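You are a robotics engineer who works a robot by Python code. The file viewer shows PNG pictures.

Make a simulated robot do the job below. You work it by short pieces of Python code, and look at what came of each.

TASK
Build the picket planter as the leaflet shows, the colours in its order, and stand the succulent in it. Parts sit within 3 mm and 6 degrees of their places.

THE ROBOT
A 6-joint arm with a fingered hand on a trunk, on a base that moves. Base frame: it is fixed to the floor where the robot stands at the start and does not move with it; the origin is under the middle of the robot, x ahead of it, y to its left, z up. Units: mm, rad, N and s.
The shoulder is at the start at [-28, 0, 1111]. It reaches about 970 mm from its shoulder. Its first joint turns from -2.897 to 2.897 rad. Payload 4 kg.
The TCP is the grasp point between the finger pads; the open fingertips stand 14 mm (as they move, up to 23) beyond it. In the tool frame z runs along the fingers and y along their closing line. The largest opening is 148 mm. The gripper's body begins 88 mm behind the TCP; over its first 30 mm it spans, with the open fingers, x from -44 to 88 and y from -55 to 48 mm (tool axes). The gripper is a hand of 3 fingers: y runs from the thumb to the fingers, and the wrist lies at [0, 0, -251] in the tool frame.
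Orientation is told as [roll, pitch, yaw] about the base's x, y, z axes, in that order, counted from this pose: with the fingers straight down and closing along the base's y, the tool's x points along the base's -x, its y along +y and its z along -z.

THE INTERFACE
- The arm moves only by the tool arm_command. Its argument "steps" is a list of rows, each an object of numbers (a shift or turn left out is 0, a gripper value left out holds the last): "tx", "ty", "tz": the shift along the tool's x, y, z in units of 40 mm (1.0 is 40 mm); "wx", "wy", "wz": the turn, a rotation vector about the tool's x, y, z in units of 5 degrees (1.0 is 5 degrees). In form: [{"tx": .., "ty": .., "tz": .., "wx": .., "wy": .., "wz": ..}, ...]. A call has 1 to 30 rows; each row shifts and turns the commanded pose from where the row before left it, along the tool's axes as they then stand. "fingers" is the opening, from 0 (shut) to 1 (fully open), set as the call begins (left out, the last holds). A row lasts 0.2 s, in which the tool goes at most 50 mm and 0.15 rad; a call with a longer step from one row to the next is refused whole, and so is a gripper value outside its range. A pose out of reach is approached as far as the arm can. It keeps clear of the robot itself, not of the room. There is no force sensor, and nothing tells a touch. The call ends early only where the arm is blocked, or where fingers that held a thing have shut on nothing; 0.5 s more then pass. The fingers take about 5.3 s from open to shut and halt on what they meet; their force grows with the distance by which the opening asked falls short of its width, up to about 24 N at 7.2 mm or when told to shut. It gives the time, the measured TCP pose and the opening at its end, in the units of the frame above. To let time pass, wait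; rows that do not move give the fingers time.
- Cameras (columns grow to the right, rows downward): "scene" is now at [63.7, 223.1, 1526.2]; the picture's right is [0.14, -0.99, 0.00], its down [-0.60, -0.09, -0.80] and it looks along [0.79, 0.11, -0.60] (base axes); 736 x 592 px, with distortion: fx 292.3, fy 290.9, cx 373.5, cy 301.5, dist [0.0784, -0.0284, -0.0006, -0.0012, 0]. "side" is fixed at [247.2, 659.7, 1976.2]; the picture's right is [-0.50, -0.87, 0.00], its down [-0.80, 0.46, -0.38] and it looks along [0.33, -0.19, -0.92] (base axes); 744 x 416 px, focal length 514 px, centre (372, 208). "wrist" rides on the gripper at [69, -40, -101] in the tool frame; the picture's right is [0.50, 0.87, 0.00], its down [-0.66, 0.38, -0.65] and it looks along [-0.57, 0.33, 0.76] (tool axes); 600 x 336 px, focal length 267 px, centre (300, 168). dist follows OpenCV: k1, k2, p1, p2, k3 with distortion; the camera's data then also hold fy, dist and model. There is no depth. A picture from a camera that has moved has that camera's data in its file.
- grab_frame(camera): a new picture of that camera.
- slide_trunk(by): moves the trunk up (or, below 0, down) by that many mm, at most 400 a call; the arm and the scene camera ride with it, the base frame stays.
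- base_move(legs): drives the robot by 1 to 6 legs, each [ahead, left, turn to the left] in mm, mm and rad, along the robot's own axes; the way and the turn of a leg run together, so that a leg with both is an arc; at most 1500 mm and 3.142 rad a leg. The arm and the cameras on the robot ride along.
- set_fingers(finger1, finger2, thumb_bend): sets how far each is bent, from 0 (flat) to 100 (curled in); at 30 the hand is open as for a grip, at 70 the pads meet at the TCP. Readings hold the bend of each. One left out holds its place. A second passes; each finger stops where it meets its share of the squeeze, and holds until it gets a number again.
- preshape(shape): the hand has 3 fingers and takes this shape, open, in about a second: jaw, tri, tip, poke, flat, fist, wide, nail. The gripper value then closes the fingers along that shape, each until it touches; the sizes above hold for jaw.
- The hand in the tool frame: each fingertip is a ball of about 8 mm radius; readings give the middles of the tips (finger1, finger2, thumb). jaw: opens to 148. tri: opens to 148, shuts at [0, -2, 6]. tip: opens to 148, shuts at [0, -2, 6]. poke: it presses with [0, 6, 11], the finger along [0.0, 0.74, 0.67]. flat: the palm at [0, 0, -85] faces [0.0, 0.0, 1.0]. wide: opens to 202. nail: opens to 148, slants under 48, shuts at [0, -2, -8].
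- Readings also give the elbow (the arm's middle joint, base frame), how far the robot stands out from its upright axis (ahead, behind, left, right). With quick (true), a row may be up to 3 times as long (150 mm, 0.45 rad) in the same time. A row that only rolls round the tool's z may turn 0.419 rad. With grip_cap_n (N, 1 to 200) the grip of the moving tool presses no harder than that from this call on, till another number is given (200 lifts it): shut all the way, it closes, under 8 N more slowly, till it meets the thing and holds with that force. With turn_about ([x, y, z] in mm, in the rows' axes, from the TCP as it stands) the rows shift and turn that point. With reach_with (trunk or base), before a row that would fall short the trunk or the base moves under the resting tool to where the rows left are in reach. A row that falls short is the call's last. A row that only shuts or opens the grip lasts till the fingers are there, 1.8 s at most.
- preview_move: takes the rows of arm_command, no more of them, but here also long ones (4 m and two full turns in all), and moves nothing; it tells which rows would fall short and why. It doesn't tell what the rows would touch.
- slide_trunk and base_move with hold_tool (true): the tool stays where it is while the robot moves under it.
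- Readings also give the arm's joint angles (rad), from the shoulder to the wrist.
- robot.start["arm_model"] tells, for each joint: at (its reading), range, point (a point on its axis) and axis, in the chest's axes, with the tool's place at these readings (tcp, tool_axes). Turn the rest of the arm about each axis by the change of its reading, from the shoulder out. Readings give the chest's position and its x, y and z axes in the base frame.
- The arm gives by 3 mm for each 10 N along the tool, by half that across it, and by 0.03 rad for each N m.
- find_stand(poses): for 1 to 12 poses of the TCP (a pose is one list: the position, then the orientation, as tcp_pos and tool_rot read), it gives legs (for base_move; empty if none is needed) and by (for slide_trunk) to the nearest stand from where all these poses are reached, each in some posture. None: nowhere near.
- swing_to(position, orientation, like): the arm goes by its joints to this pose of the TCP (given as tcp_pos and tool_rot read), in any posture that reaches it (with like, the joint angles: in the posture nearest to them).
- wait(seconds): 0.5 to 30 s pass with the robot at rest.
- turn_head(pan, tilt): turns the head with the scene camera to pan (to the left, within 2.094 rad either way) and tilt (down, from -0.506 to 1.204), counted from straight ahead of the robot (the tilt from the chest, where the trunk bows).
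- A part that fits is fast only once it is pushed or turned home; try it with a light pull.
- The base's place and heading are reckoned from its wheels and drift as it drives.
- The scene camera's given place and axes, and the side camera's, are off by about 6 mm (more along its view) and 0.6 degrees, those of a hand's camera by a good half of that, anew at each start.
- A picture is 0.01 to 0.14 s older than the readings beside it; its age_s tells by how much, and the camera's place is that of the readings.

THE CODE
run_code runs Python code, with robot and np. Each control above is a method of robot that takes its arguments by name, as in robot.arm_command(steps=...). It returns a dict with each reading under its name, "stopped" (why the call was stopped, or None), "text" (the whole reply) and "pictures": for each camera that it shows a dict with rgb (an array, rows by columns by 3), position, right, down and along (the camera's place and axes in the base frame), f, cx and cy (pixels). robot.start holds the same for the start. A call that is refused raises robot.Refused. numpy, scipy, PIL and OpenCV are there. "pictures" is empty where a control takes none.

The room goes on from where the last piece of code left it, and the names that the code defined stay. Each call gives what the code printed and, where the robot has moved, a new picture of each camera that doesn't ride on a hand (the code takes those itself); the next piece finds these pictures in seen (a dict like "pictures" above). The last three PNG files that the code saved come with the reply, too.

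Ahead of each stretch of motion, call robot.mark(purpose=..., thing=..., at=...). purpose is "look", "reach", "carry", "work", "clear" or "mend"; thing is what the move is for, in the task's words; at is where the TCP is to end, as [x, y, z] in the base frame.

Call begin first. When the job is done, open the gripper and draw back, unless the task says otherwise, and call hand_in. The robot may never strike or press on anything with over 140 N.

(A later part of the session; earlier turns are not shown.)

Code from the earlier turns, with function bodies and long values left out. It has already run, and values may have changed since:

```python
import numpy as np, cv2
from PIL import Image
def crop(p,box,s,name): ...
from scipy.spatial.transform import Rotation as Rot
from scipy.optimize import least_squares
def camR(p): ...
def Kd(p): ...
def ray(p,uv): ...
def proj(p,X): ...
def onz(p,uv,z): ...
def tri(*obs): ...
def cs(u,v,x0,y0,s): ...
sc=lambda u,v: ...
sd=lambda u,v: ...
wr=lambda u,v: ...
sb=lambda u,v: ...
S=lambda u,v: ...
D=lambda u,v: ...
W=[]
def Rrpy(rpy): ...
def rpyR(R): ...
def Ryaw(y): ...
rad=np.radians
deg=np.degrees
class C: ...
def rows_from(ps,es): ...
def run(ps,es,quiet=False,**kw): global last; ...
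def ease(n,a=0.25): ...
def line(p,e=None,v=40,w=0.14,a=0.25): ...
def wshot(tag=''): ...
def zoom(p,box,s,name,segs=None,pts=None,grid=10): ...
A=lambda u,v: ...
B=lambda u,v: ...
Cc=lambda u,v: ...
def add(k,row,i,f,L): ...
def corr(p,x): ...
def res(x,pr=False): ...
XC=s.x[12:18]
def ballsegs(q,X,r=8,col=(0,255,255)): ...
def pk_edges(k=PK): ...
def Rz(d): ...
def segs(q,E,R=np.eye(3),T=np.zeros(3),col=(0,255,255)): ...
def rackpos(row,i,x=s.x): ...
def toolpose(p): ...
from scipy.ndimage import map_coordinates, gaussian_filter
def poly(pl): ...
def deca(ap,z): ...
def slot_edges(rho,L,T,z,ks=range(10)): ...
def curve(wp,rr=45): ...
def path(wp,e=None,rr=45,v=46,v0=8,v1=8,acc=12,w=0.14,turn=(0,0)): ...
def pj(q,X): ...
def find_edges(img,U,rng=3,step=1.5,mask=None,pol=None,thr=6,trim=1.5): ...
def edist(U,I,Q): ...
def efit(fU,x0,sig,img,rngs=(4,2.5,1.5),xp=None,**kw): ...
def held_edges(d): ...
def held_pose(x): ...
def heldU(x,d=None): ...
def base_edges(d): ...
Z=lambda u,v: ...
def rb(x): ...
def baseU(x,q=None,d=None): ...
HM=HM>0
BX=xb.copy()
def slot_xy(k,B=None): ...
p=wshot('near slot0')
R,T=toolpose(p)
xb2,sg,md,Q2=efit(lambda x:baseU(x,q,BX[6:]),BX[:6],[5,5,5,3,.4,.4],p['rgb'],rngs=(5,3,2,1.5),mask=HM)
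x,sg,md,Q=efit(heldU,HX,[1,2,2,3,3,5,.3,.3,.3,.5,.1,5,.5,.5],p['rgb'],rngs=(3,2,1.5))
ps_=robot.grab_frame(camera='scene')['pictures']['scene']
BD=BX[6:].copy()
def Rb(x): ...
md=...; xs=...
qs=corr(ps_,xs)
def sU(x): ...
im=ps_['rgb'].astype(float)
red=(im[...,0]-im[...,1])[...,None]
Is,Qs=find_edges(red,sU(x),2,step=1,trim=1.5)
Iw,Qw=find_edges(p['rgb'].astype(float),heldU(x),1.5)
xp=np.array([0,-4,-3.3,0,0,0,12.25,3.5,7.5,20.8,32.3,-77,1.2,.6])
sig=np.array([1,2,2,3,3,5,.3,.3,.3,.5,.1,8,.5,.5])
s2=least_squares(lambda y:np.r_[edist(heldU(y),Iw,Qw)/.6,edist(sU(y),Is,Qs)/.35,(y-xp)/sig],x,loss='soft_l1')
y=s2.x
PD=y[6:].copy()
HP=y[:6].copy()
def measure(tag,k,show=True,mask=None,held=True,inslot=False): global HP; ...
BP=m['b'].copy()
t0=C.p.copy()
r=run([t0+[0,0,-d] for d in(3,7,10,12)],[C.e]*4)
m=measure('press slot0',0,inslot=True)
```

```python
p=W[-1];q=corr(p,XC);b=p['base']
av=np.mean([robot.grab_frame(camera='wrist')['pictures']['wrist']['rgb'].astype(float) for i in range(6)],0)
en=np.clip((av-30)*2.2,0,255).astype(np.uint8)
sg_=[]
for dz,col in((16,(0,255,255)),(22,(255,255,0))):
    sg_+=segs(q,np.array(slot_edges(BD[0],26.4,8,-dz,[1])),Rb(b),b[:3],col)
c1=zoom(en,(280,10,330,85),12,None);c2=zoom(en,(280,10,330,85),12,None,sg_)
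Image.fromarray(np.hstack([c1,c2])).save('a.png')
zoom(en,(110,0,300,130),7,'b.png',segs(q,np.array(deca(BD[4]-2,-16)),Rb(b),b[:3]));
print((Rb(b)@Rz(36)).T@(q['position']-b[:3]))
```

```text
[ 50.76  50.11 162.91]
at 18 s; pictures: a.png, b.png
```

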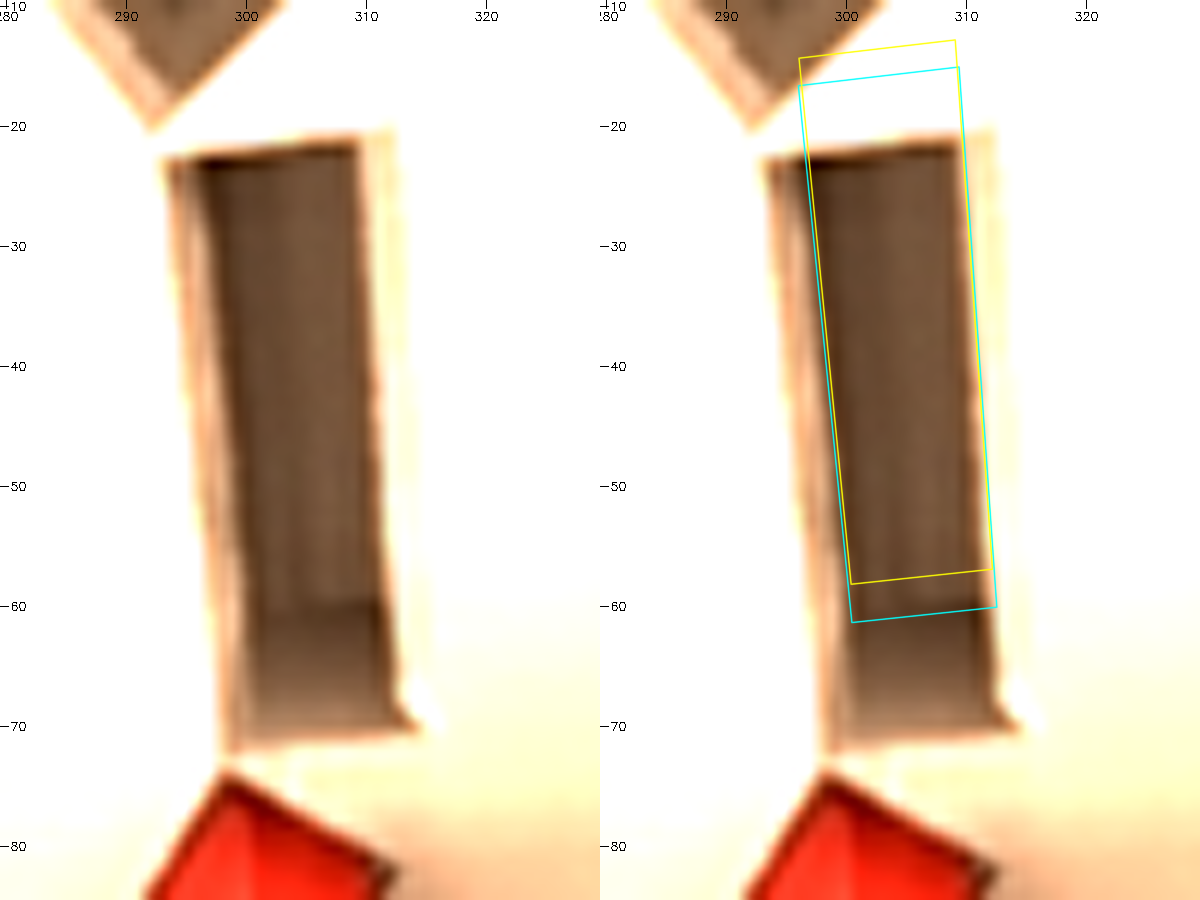

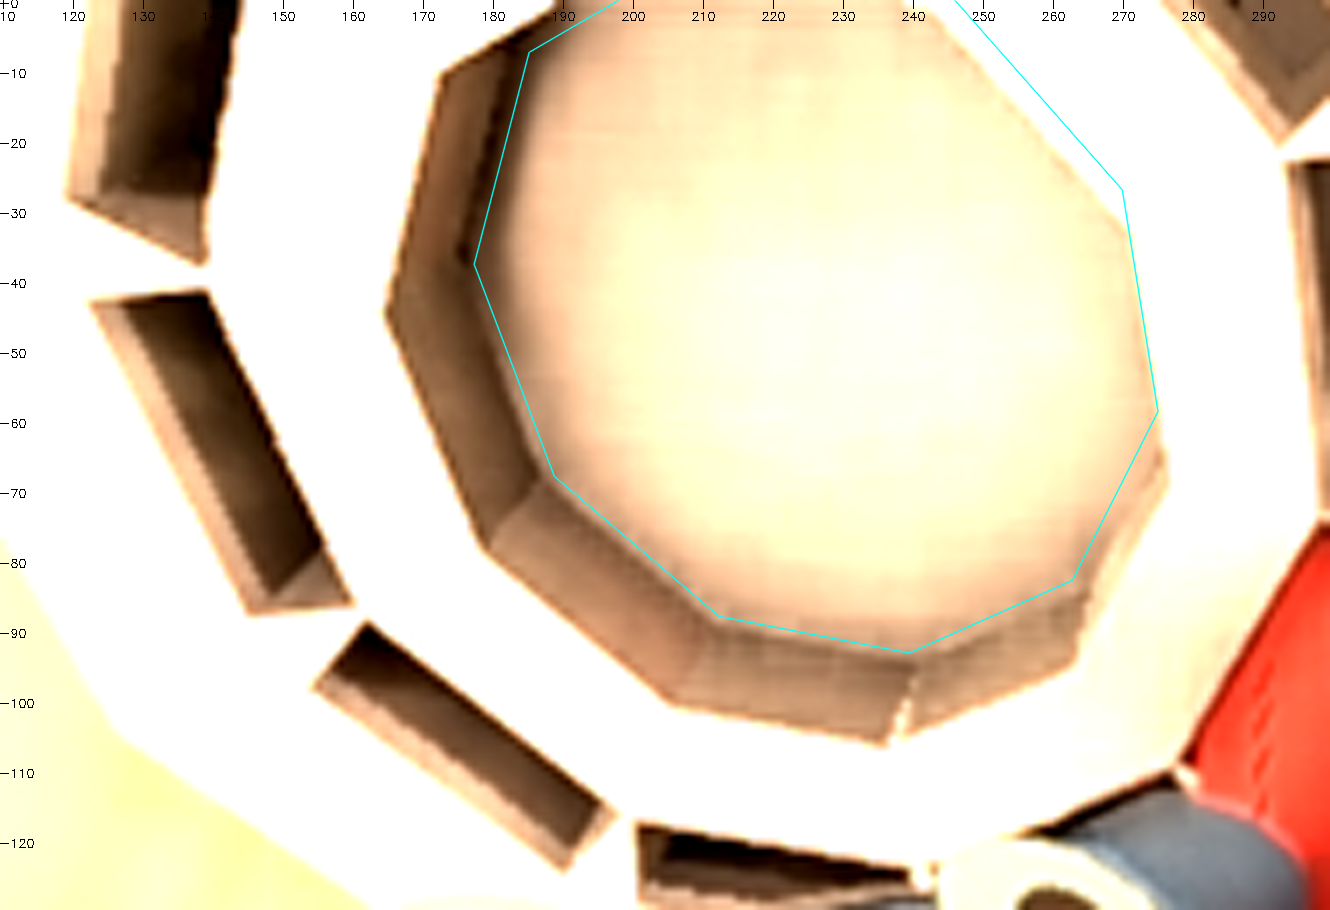

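```python
cq=[corr(w,XC) for w in W]
print(tri((cq[0],cs(125,197,0,0,2)),(cq[1],cs(693,592,0,0,2.5)),(cq[2],cs(668,720,0,0,2.5))))
print(tri((cq[0],cs(888,86,0,0,2)),(cq[4],cs(113,263,0,0,2.5))))
# brightness profile down the walls, as a function of depth
from PIL import ImageDraw
g=av.mean(-1)
def prof(P0,P1):
    o=[]
    for dz in np.arange(-4,26,1.):
        X=np.array([P0+(P1-P0)*t-[0,0,dz] for t in np.linspace(.2,.8,15)])@Rb(b).T+b[:3];u=pj(q,X)
        o.append(map_coordinates(g,[u[:,1],u[:,0]],order=1).mean())
    return np.round(o).astype(int)
print(np.arange(-4,26))
print(prof(Rz(36)@[BD[0]-4,-BD[1]/2,0],Rz(36)@[BD[0]+4,-BD[1]/2,0]))
for k in(-1,-2,-3,-4,-5): print(prof(Rz(36*k)@[BD[4],-10,0],Rz(36*k)@[BD[4],10,0]))
```

```text
(array([874.64,  31.85, 823.07]), [array([ 0.6, -0.9]), array([0.5, 0.5]), array([-0. ,  0.4])])
(array([545.73, 451.71, 822.52]), [array([ 0.3, -0.2]), array([0.5, 0.2])])
[-4 -3 -2 -1  0  1  2  3  4  5  6  7  8  9 10 11 12 13 14 15 16 17 18 19 20 21 22 23 24 25]
[157 160 156 138 114  99  91  88  85  81  78  75  73  70  68  67  65  64  62  61  59  58  58  59  62  64  65  66  66  66]
[196 196 191 174 145 122 112 110 110 109 107 105 103 101 100  99  99  97  96  94  94  97 103 108 110 112 113 114 115 117]
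[210 213 214 199 149 111 101 102 103 103 102 100  98  95  93  90  89  89  88  86  84  86  95 105 110 112 113 114 117 121]
[214 216 218 202 151 108 100 101 100  98  96  94  93  92  90  87  84  81  79  77  75  79  91 102 106 108 110 113 117 121]
[217 219 220 200 140  89  76  79  78  77  76  74  72  70  67  65  62  60  58  55  55  60  71  80  83  85  86  88  90  93]
[225 226 219 189 143 102  79  73  74  74  74  72  70  68  66  65  63  62  61  60  57  52  46  41  39  39  41  45  48  51]
at 18 s; pictures: none, as the robot has not moved
```

```python
t0=C.p.copy()
r=run([t0+[0,0,d] for d in(5,10,12)],[C.e]*3)
m=measure('pull slot0',0,inslot=True);print(r['fingertips'])
```

```text
t 18.8 tcp [723.2, 660.6, 910.4] err [-0.97  0.34 -0.6 ] rot err deg [-0.24  0.02 -0.01] gap 10.1 stopped None
pull slot0 | cam tcp-cmd [-1.63  0.56 -1.22] base [671.25 649.84 844.16   8.75  -0.02   0.08] md 0.12 n 642
   held [-1.69 -2.7  -3.17 -0.18 -0.4   0.12] md 0.14 foot off (rad,tan,up) [  0.06   0.67 -12.74] rot [-0.47 -0.08  0.06]
[[4.8, 5.3, 2.9], [-5.5, 5.9, 2.8], [-0.6, -12.2, 5.5]]
at 19 s; pictures: scene, side, a.png
```

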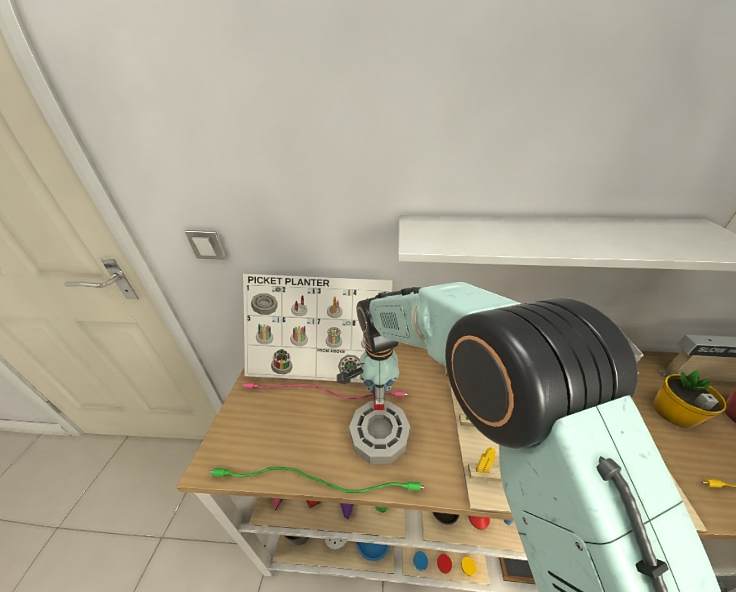

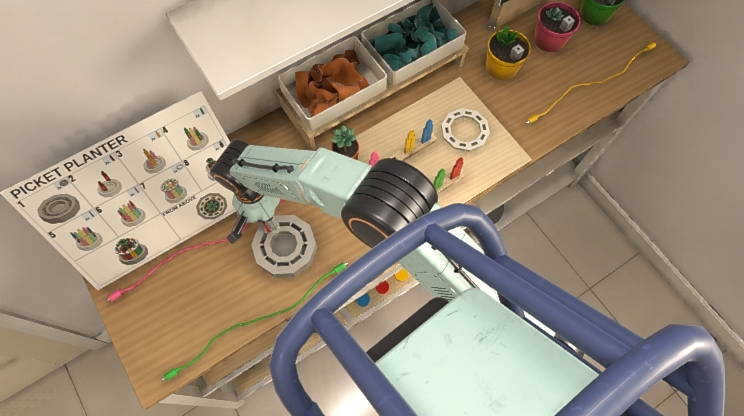

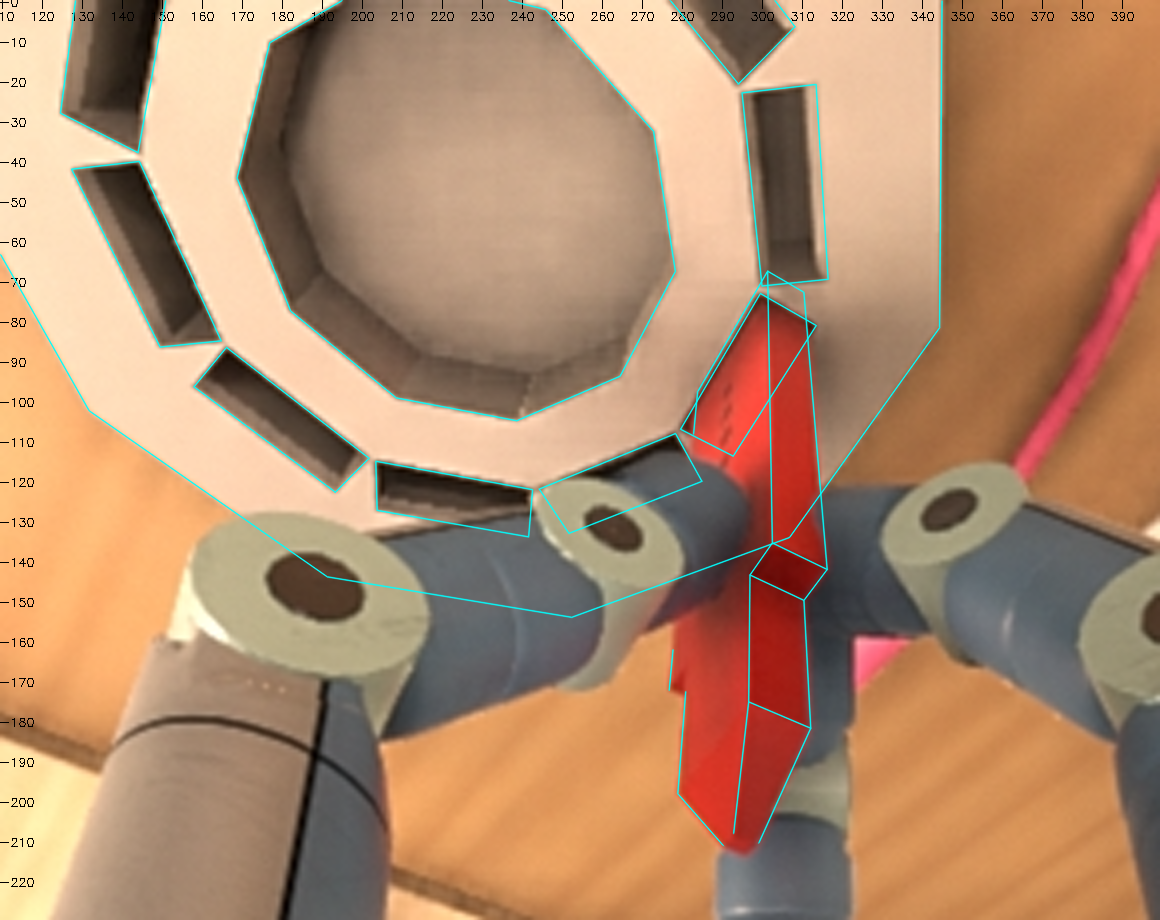

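```python
HP=m['h'].copy()
t0=C.p.copy()+Rz(8.8)@[0,-0.3,0]
r=run([t0+[0,0,-d] for d in(3,7,11,15,18,19)],[C.e]*6)
m=measure('press2 slot0',0,inslot=True);print(r['fingertips'])
crop(m['p'],(0,0,600,336),2.5,'c.png')
```

```text
t 20.0 tcp [724.0, 660.0, 896.1] err [-0.22  0.04  4.1 ] rot err deg [-0.12  0.04 -0.01] gap 10.2 stopped None
press2 slot0 | cam tcp-cmd [-1.01  0.53  2.82] base [671.43 649.68 844.55   8.8   -0.06   0.06] md 0.19 n 677
   held [-2.47 -2.68 -6.34  3.05  3.64  0.91] md 0.22 foot off (rad,tan,up) [ -4.02   5.45 -24.65] rot [ 3.64  3.17 -0.79]
[[4.8, 5.3, 2.9], [-5.5, 5.9, 2.8], [-0.6, -12.2, 5.5]]
at 20 s; pictures: scene, side, a.png, c.png
```

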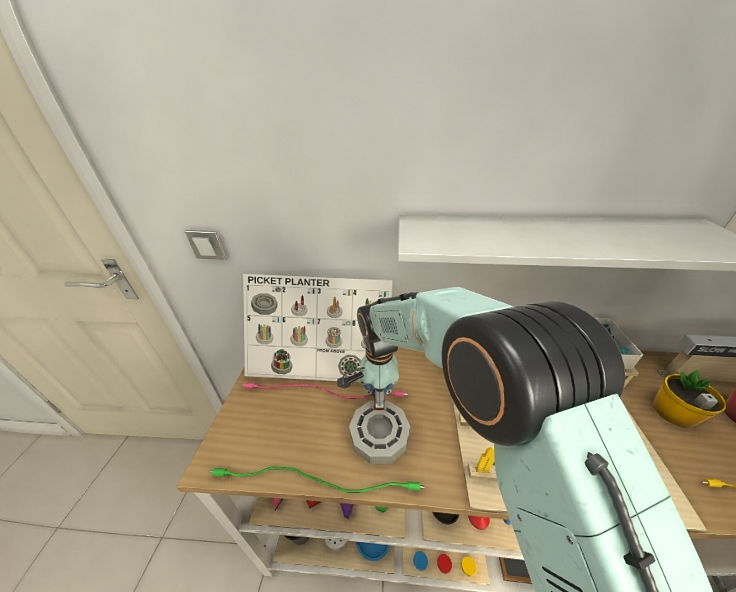

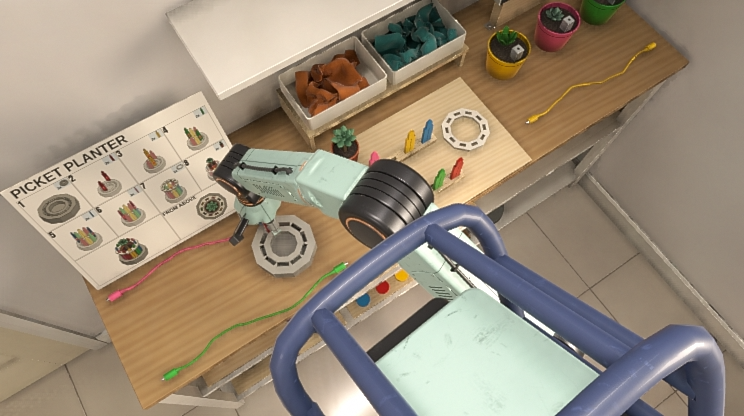

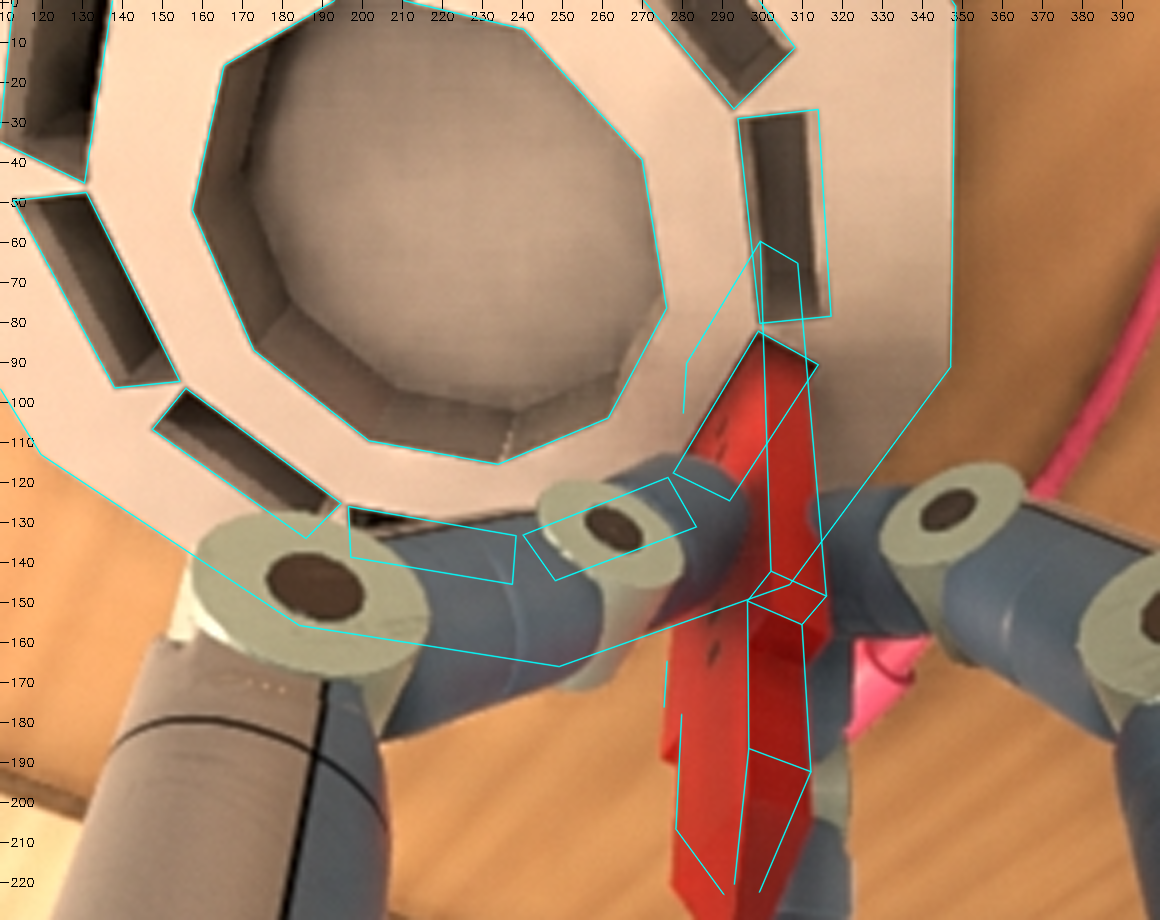

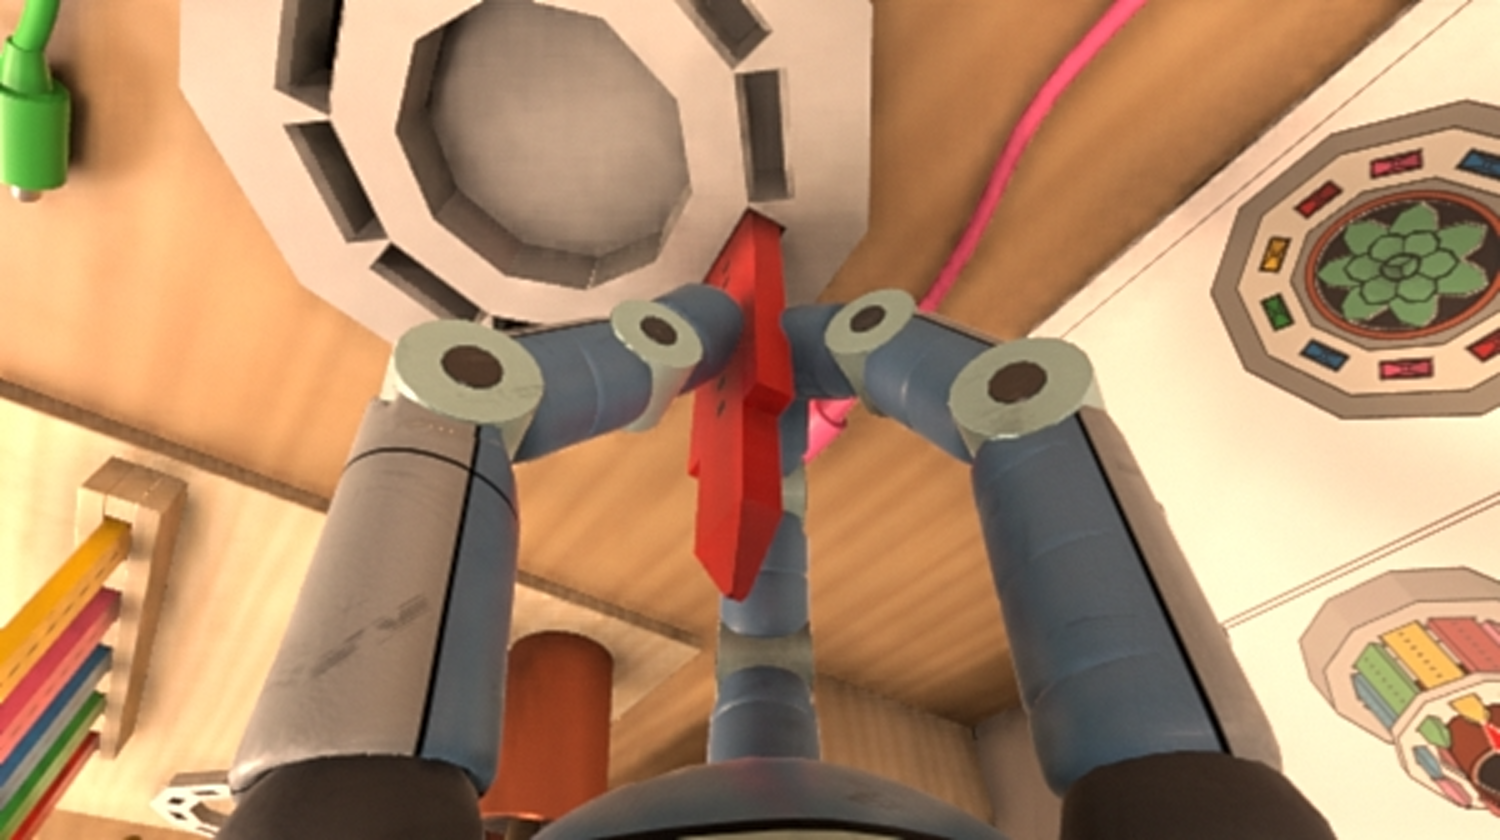

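```python
HP=np.array([-1.7,-2.7,-14.5,0,-0.4,0]);m=measure('press2 slot0 b',0,inslot=True)
p=m['p'];zoom(p,(230,60,370,260),6,'a.png',[tuple(u) for u in heldU(m['h'],PD)]);
```

```text
press2 slot0 b | cam tcp-cmd [-1.01  0.53  2.82] base [671.43 649.68 844.57   8.81  -0.06   0.05] md 0.20 n 678
   held [ -2.31  -2.63 -14.47   0.56   0.14   0.45] md 0.17 foot off (rad,tan,up) [ -0.45   0.6  -16.82] rot [ 0.15  0.69 -0.33]
at 20 s; pictures: a.png
```

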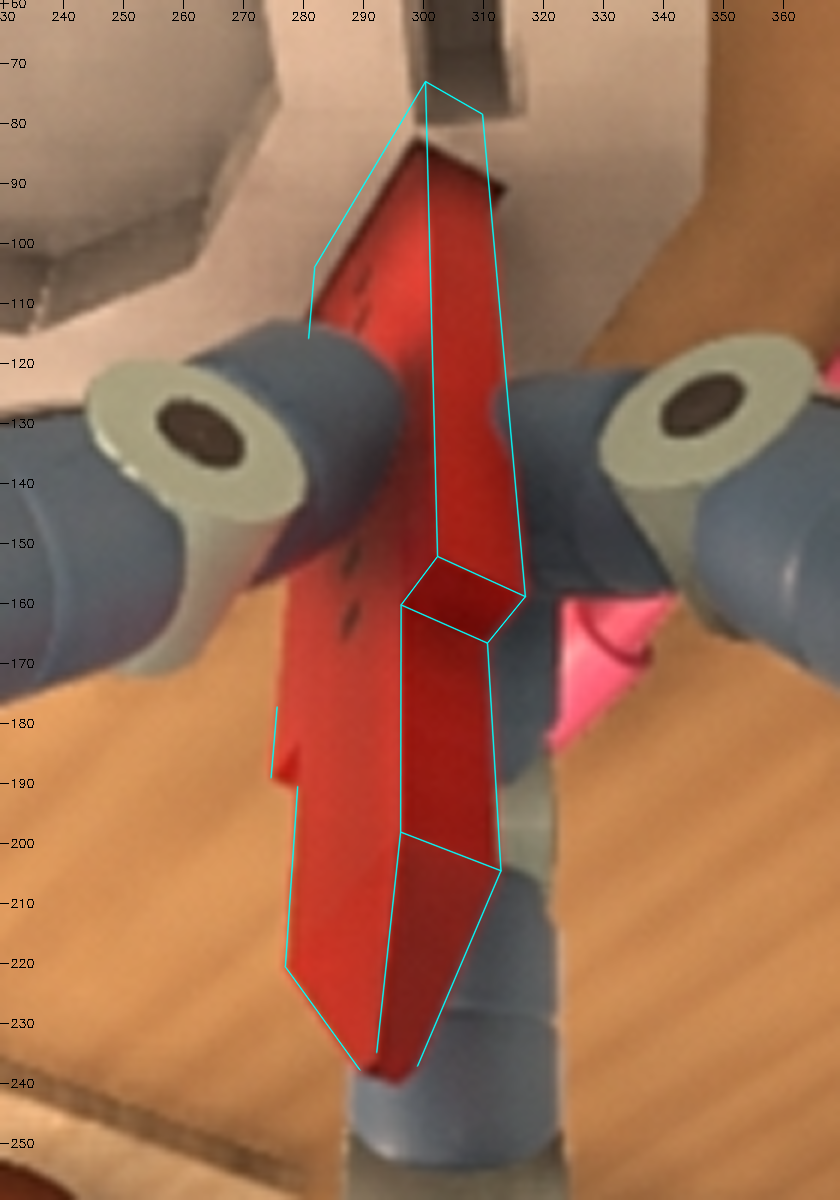

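```python
HP=m['h'].copy();t0=C.p.copy()
r=run([t0+[0,0,d] for d in(3.5,6)],[C.e]*2)
m=measure('pull2 slot0',0,inslot=True);print(r['fingertips'])
```

```text
t 20.9 tcp [723.6, 659.9, 897.1] err [-0.62 -0.06 -0.9 ] rot err deg [-0.12  0.04 -0.01] gap 10.0 stopped None
pull2 slot0 | cam tcp-cmd [-0.13  1.07 -1.32] base [672.65 650.5  844.4    8.84   0.04   0.02] md 0.15 n 664
   held [ -2.08  -2.9  -14.05   0.02   0.06   0.18] md 0.14 foot off (rad,tan,up) [ -0.31   0.49 -15.27] rot [ 0.03  0.17 -0.04]
[[4.8, 5.3, 2.9], [-5.5, 5.9, 2.8], [-0.6, -12.2, 5.5]]
at 21 s; pictures: scene, side, a.png
```

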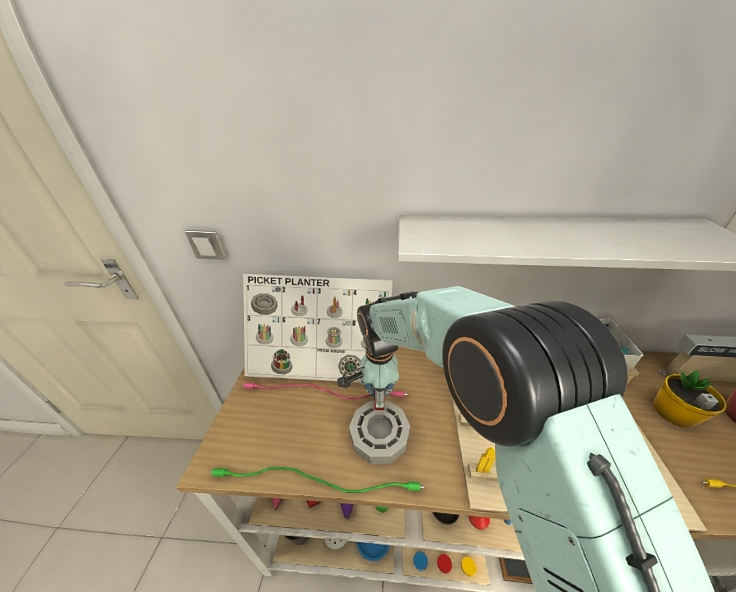

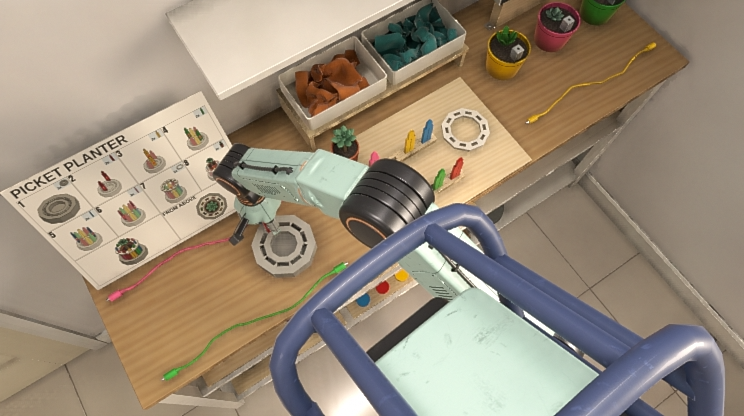

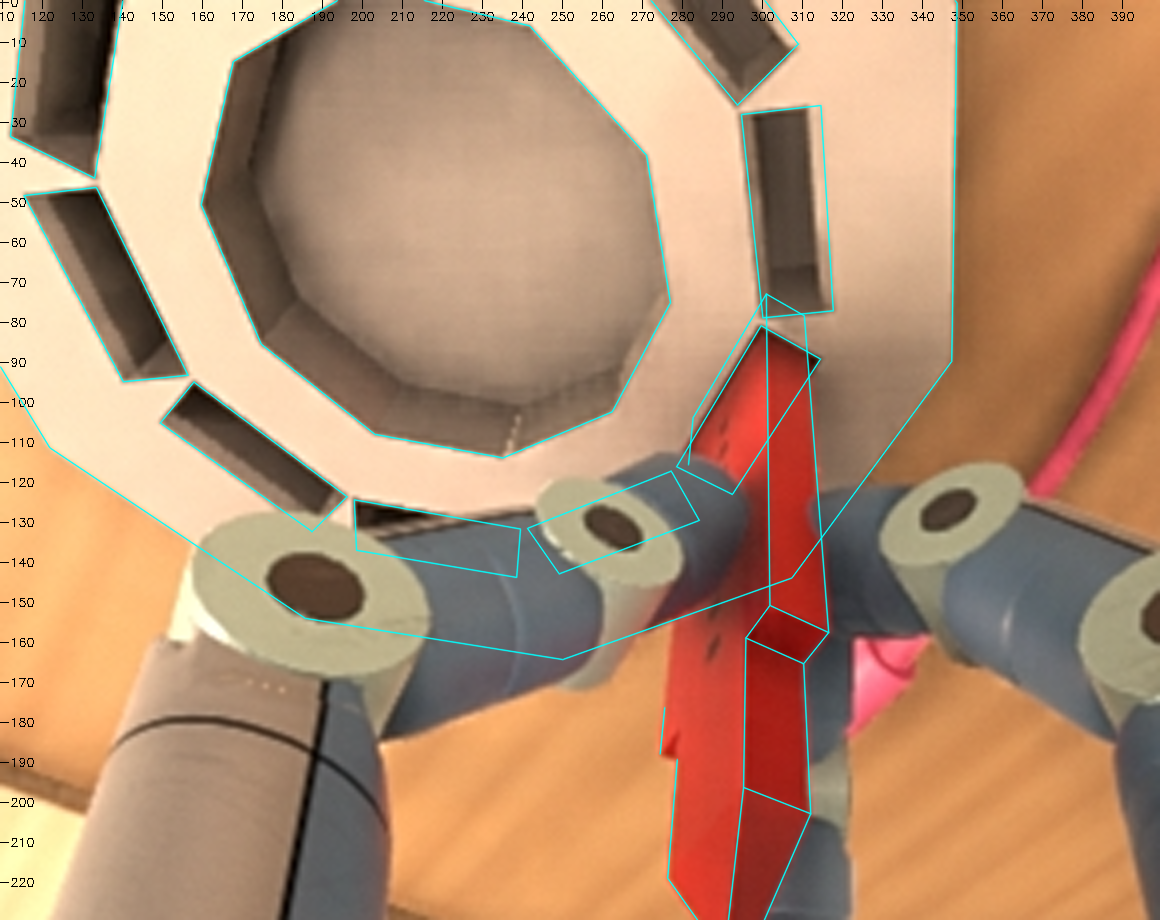

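```python
def runlong(ps,es,**kw):
    ps=list(ps);es=list(es)
    while len(ps)>30:
        run(ps[:30],es[:30],**kw);ps=ps[30:];es=es[30:]
    return run(ps,es,**kw)
G0=np.array([742.1,325.2,902.4]);RY=3.4
def gpos(row,i): return G0+Rz(RY)@[(row-1)*119.7,(i-2)*51.9,0]
EG=np.array([0,0,rad(RY-90)]);H0=np.array([-1.6,-3.5,-2.0,0,0,0])
def look_pick(tag,h0=None,name='a.png'):
    h0=H0 if h0 is None else h0
    p=wshot(tag);d=PD.copy();d[5]=-55;keep=[i for i in range(17) if i not in(2,3,4)];best=None
    for dx,dy in((0,0),(2.5,0),(-2.5,0),(0,2.5),(0,-2.5)):
        h,sg,md,Q=efit(lambda x:heldU(x,d)[keep],h0+[dx,dy,0,0,0,0],[5,5,.5,1.5,.5,2],p['rgb'],rngs=(5,3,1.5),xp=h0)
        sc_=len(Q)/(md+0.3)
        if best is None or sc_>best[0]: best=(sc_,h,md,len(Q))
    print(tag,'picket in tool',best[1],'md %.2f n %d'%best[2:])
    zoom(p,(150,20,450,260),4,name,[tuple(u) for u in heldU(best[1],PD)]);return best[1]
robot.mark(purpose="clear",thing="red picket",at=[724,660,985])
t0=C.p+[0,0,-2]
r=run([t0]*4,[C.e]*4,fingers=0.2)
m=measure('released slot0',0,inslot=True,show='b.png')
g=gpos(0,0)
ps,es=path([C.p*[1,1,0]+[0,0,995],[660,440,1000],g*[1,1,0]+[0,0,1000],g],EG,rr=[35,60,45],v1=4,turn=(70,60))
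print(len(ps),robot.preview_move(steps=rows_from(ps,es))['text'])
robot.mark(purpose="reach",thing="second red picket",at=g.round().tolist())
r=run(ps,es)
h=look_pick('at red2')
```

```text
t 21.9 tcp [723.9, 658.4, 896.3] err [-0.32 -1.56  0.3 ] rot err deg [-0.24  0.02 -0.01] gap 31.3 stopped None
released slot0 | cam tcp-cmd [-0.41 -0.78  0.64] base [672.29 649.33 846.15   8.8   -0.1    0.02] md 0.20 n 631
   held [ -1.86  -3.51 -14.24  -0.56  -0.07   0.51] md 0.11 foot off (rad,tan,up) [ -0.08  -0.21 -16.84] rot [-0.08 -0.47 -0.39]
17 every row is in reach
fingertips at the last pose, as now bent (base frame): [[639.0, 234.0, 898.0], [641.0, 196.0, 898.0], [606.0, 213.0, 897.0]]
t 25.9 tcp [629.1, 214.5, 903.0] err [0.33 0.02 0.6 ] rot err deg [ 0.07 -0.17  0.03] gap 31.2 stopped None
at red2 picket in tool [-0.65 -3.16 -0.62 -0.23 -0.66 -0.29] md 0.15 n 188
at 26 s; pictures: scene, side, b.png, a.png
```

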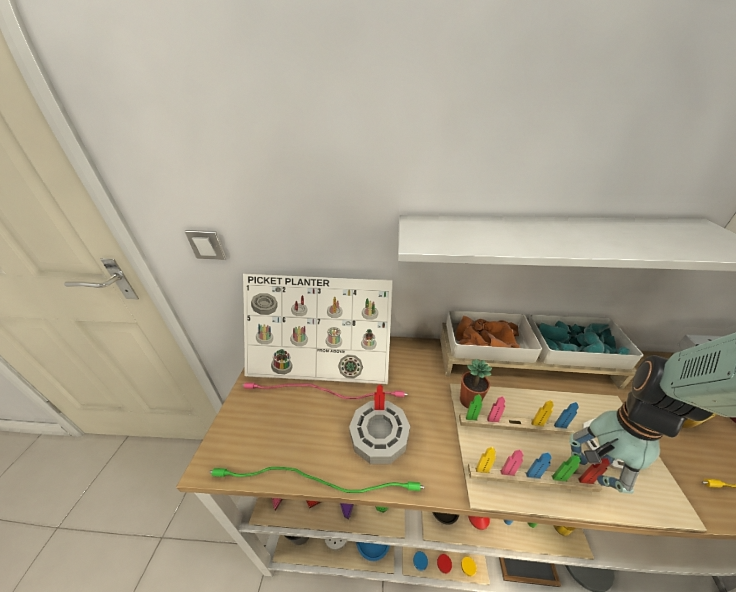

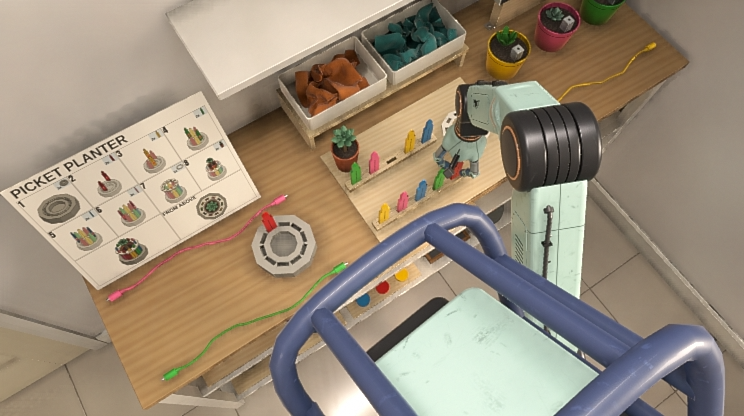

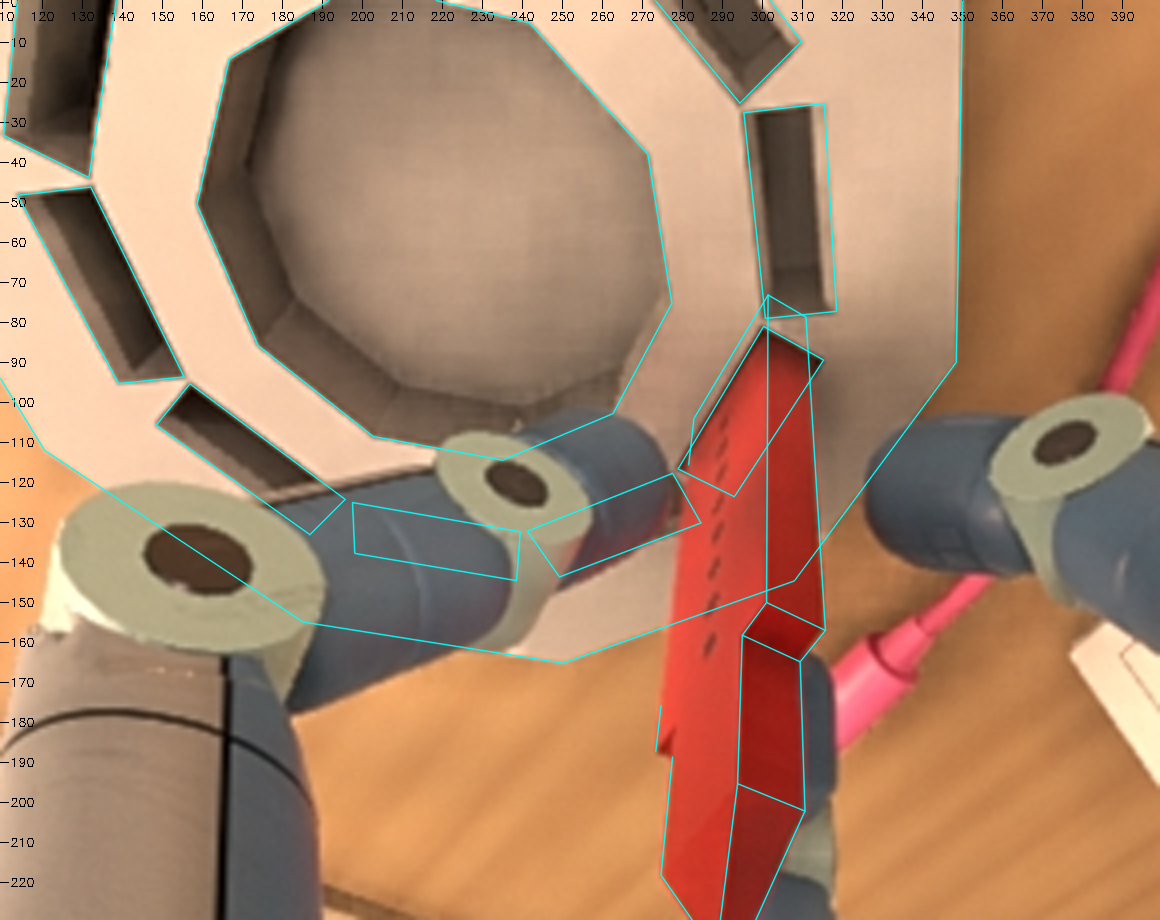

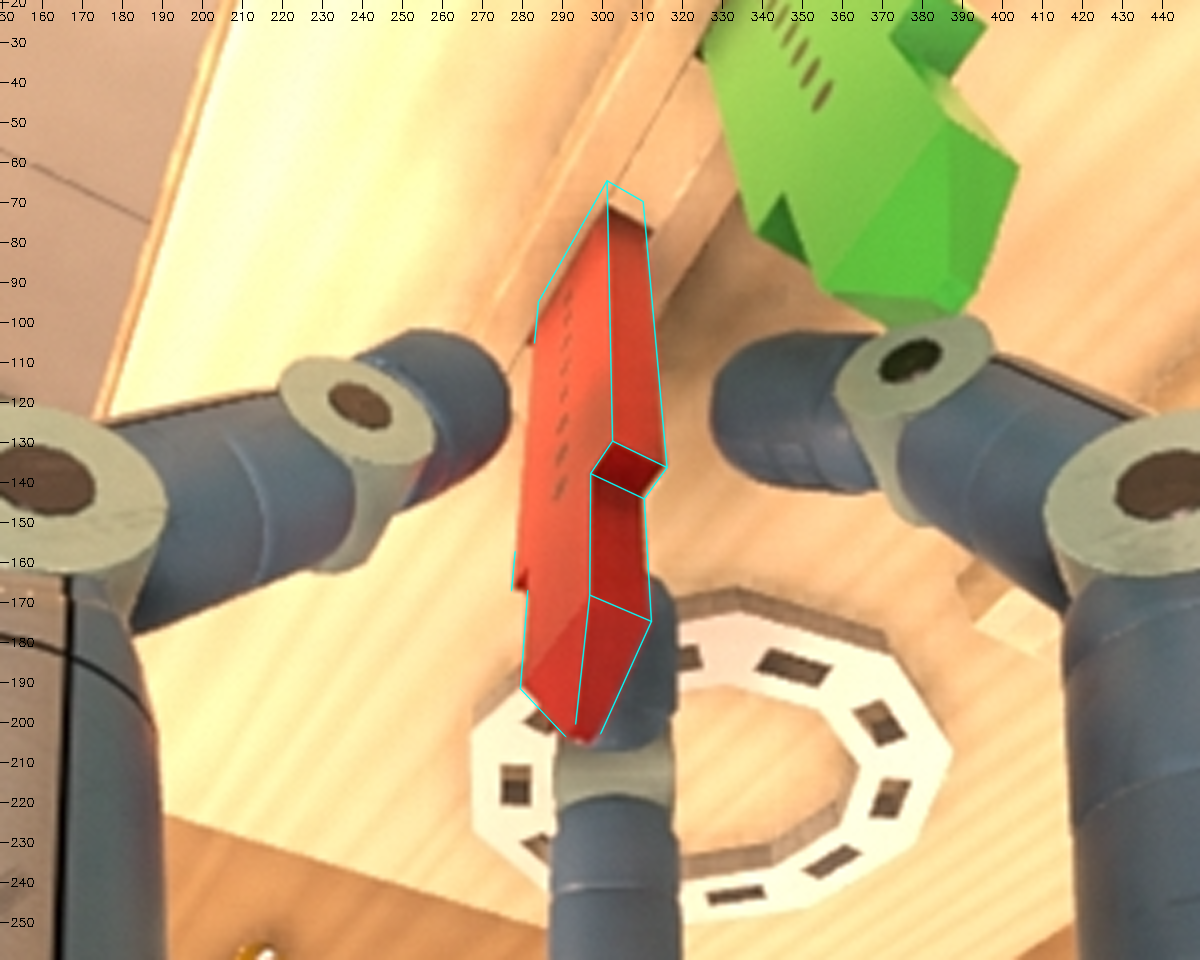

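```python
BC=np.array([672.3,651.0,845.0]);BY=8.8;placed=[0];BP=np.r_[672,650,845,8.8,0,0]
def pk_hull(q,R,T,zb=-66,m=1.5):
    w,t,n,zt,zp=PD[:5];out=[]
    for V in([(a*(t+m),b*(w+m),z) for a in(-1,1) for b in(-1,1) for z in(zb,m)],[(a*(t+m),b*(n+m),z) for a in(-1,1) for b in(-1,1) for z in(0,zt+m)]+[(0,0,zp+2*m)]):
        out.append(cv2.convexHull(np.clip(pj(q,np.array(V)@R.T+T),-3000,3000).round().astype(np.int32)))
    return out
def pmask(q,ks=None,b=None):
    b=BP if b is None else b;m=np.zeros((336,600),np.uint8)
    for k in (placed if ks is None else ks):
        Rs=Rb(b)@Rz(36*k)
        for h in pk_hull(q,Rs,b[:3]+Rs@[BD[0],0,64.7]): cv2.fillConvexPoly(m,h,1)
    return cv2.dilate(m,np.ones((7,7),np.uint8))>0
def grip(h,h0=None):
    h0=H0 if h0 is None else h0
    t=C.p+Rrpy(C.e)@(h[:3]-h0[:3]);r=run([t]*7,[C.e]*7,fingers=0);print(r['fingertips'],r['bend']);return t
def carry(k,psi,name,lift=1040):
    e=np.array([0,0,rad(psi-90)]);s=BC+Rz(BY+36*k)@[49,0,0]
    tgt=s+[0,0,9]-Rrpy(e)@[-0.9,-3.8,79.6]
    ps,es=path([C.p*[1,1,0]+[0,0,lift+20],tgt*[1,1,0]+[0,0,lift+25],tgt],e,rr=[42,42],v0=4,v1=4,turn=(85,105))
    pv=robot.preview_move(steps=rows_from(ps[1::2].tolist()+[ps[-1]],es[1::2].tolist()+[es[-1]]) if len(ps)>30 else rows_from(ps,es))['text']
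    print(len(ps),pv.split('\n')[0]);assert pv.startswith('every row'),pv
    robot.mark(purpose="carry",thing=name,at=(tgt-[0,0,26]).round().tolist())
    return runlong(ps,es)
_rf=rows_from
def rows_from(ps,es): return _rf([np.array(q,float) for q in ps],es)
GP={}
GP[0,0]=grip(h)
r=carry(5,8.8,"second red picket")
HP=H0.copy();m=measure('over slot5',5,mask=pmask);crop(m['p'],(0,0,600,336),2.5,'c.png')
```

```text
t 27.7 tcp [628.9, 214.7, 900.6] err [-0.15 -0.75 -0.42] rot err deg [ 0.07 -0.17  0.03] gap 12.1 stopped None
[[5.5, 6.1, 2.8], [-4.7, 4.5, 3.1], [0.0, -11.2, 4.2]] [71.0, 71.0, 67.0]
19 every row is in reach
t 32.0 tcp [626.5, 644.5, 933.1] err [-0.99 -0.47 -0.5 ] rot err deg [-0.11 -0.02  0.13] gap 12.1 stopped None
over slot5 | cam tcp-cmd [-0.42  1.36  0.54] base [675.26 651.14 844.7    8.83   0.06   0.16] md 0.16 n 526
   held [-2.88 -2.45 -1.59  1.27  3.46  0.99] md 0.27 foot off (rad,tan,up) [ 3.01 -4.65  9.43] rot [ -1.81   5.19 178.95]
at 32 s; pictures: scene, side, a.png, c.png
```

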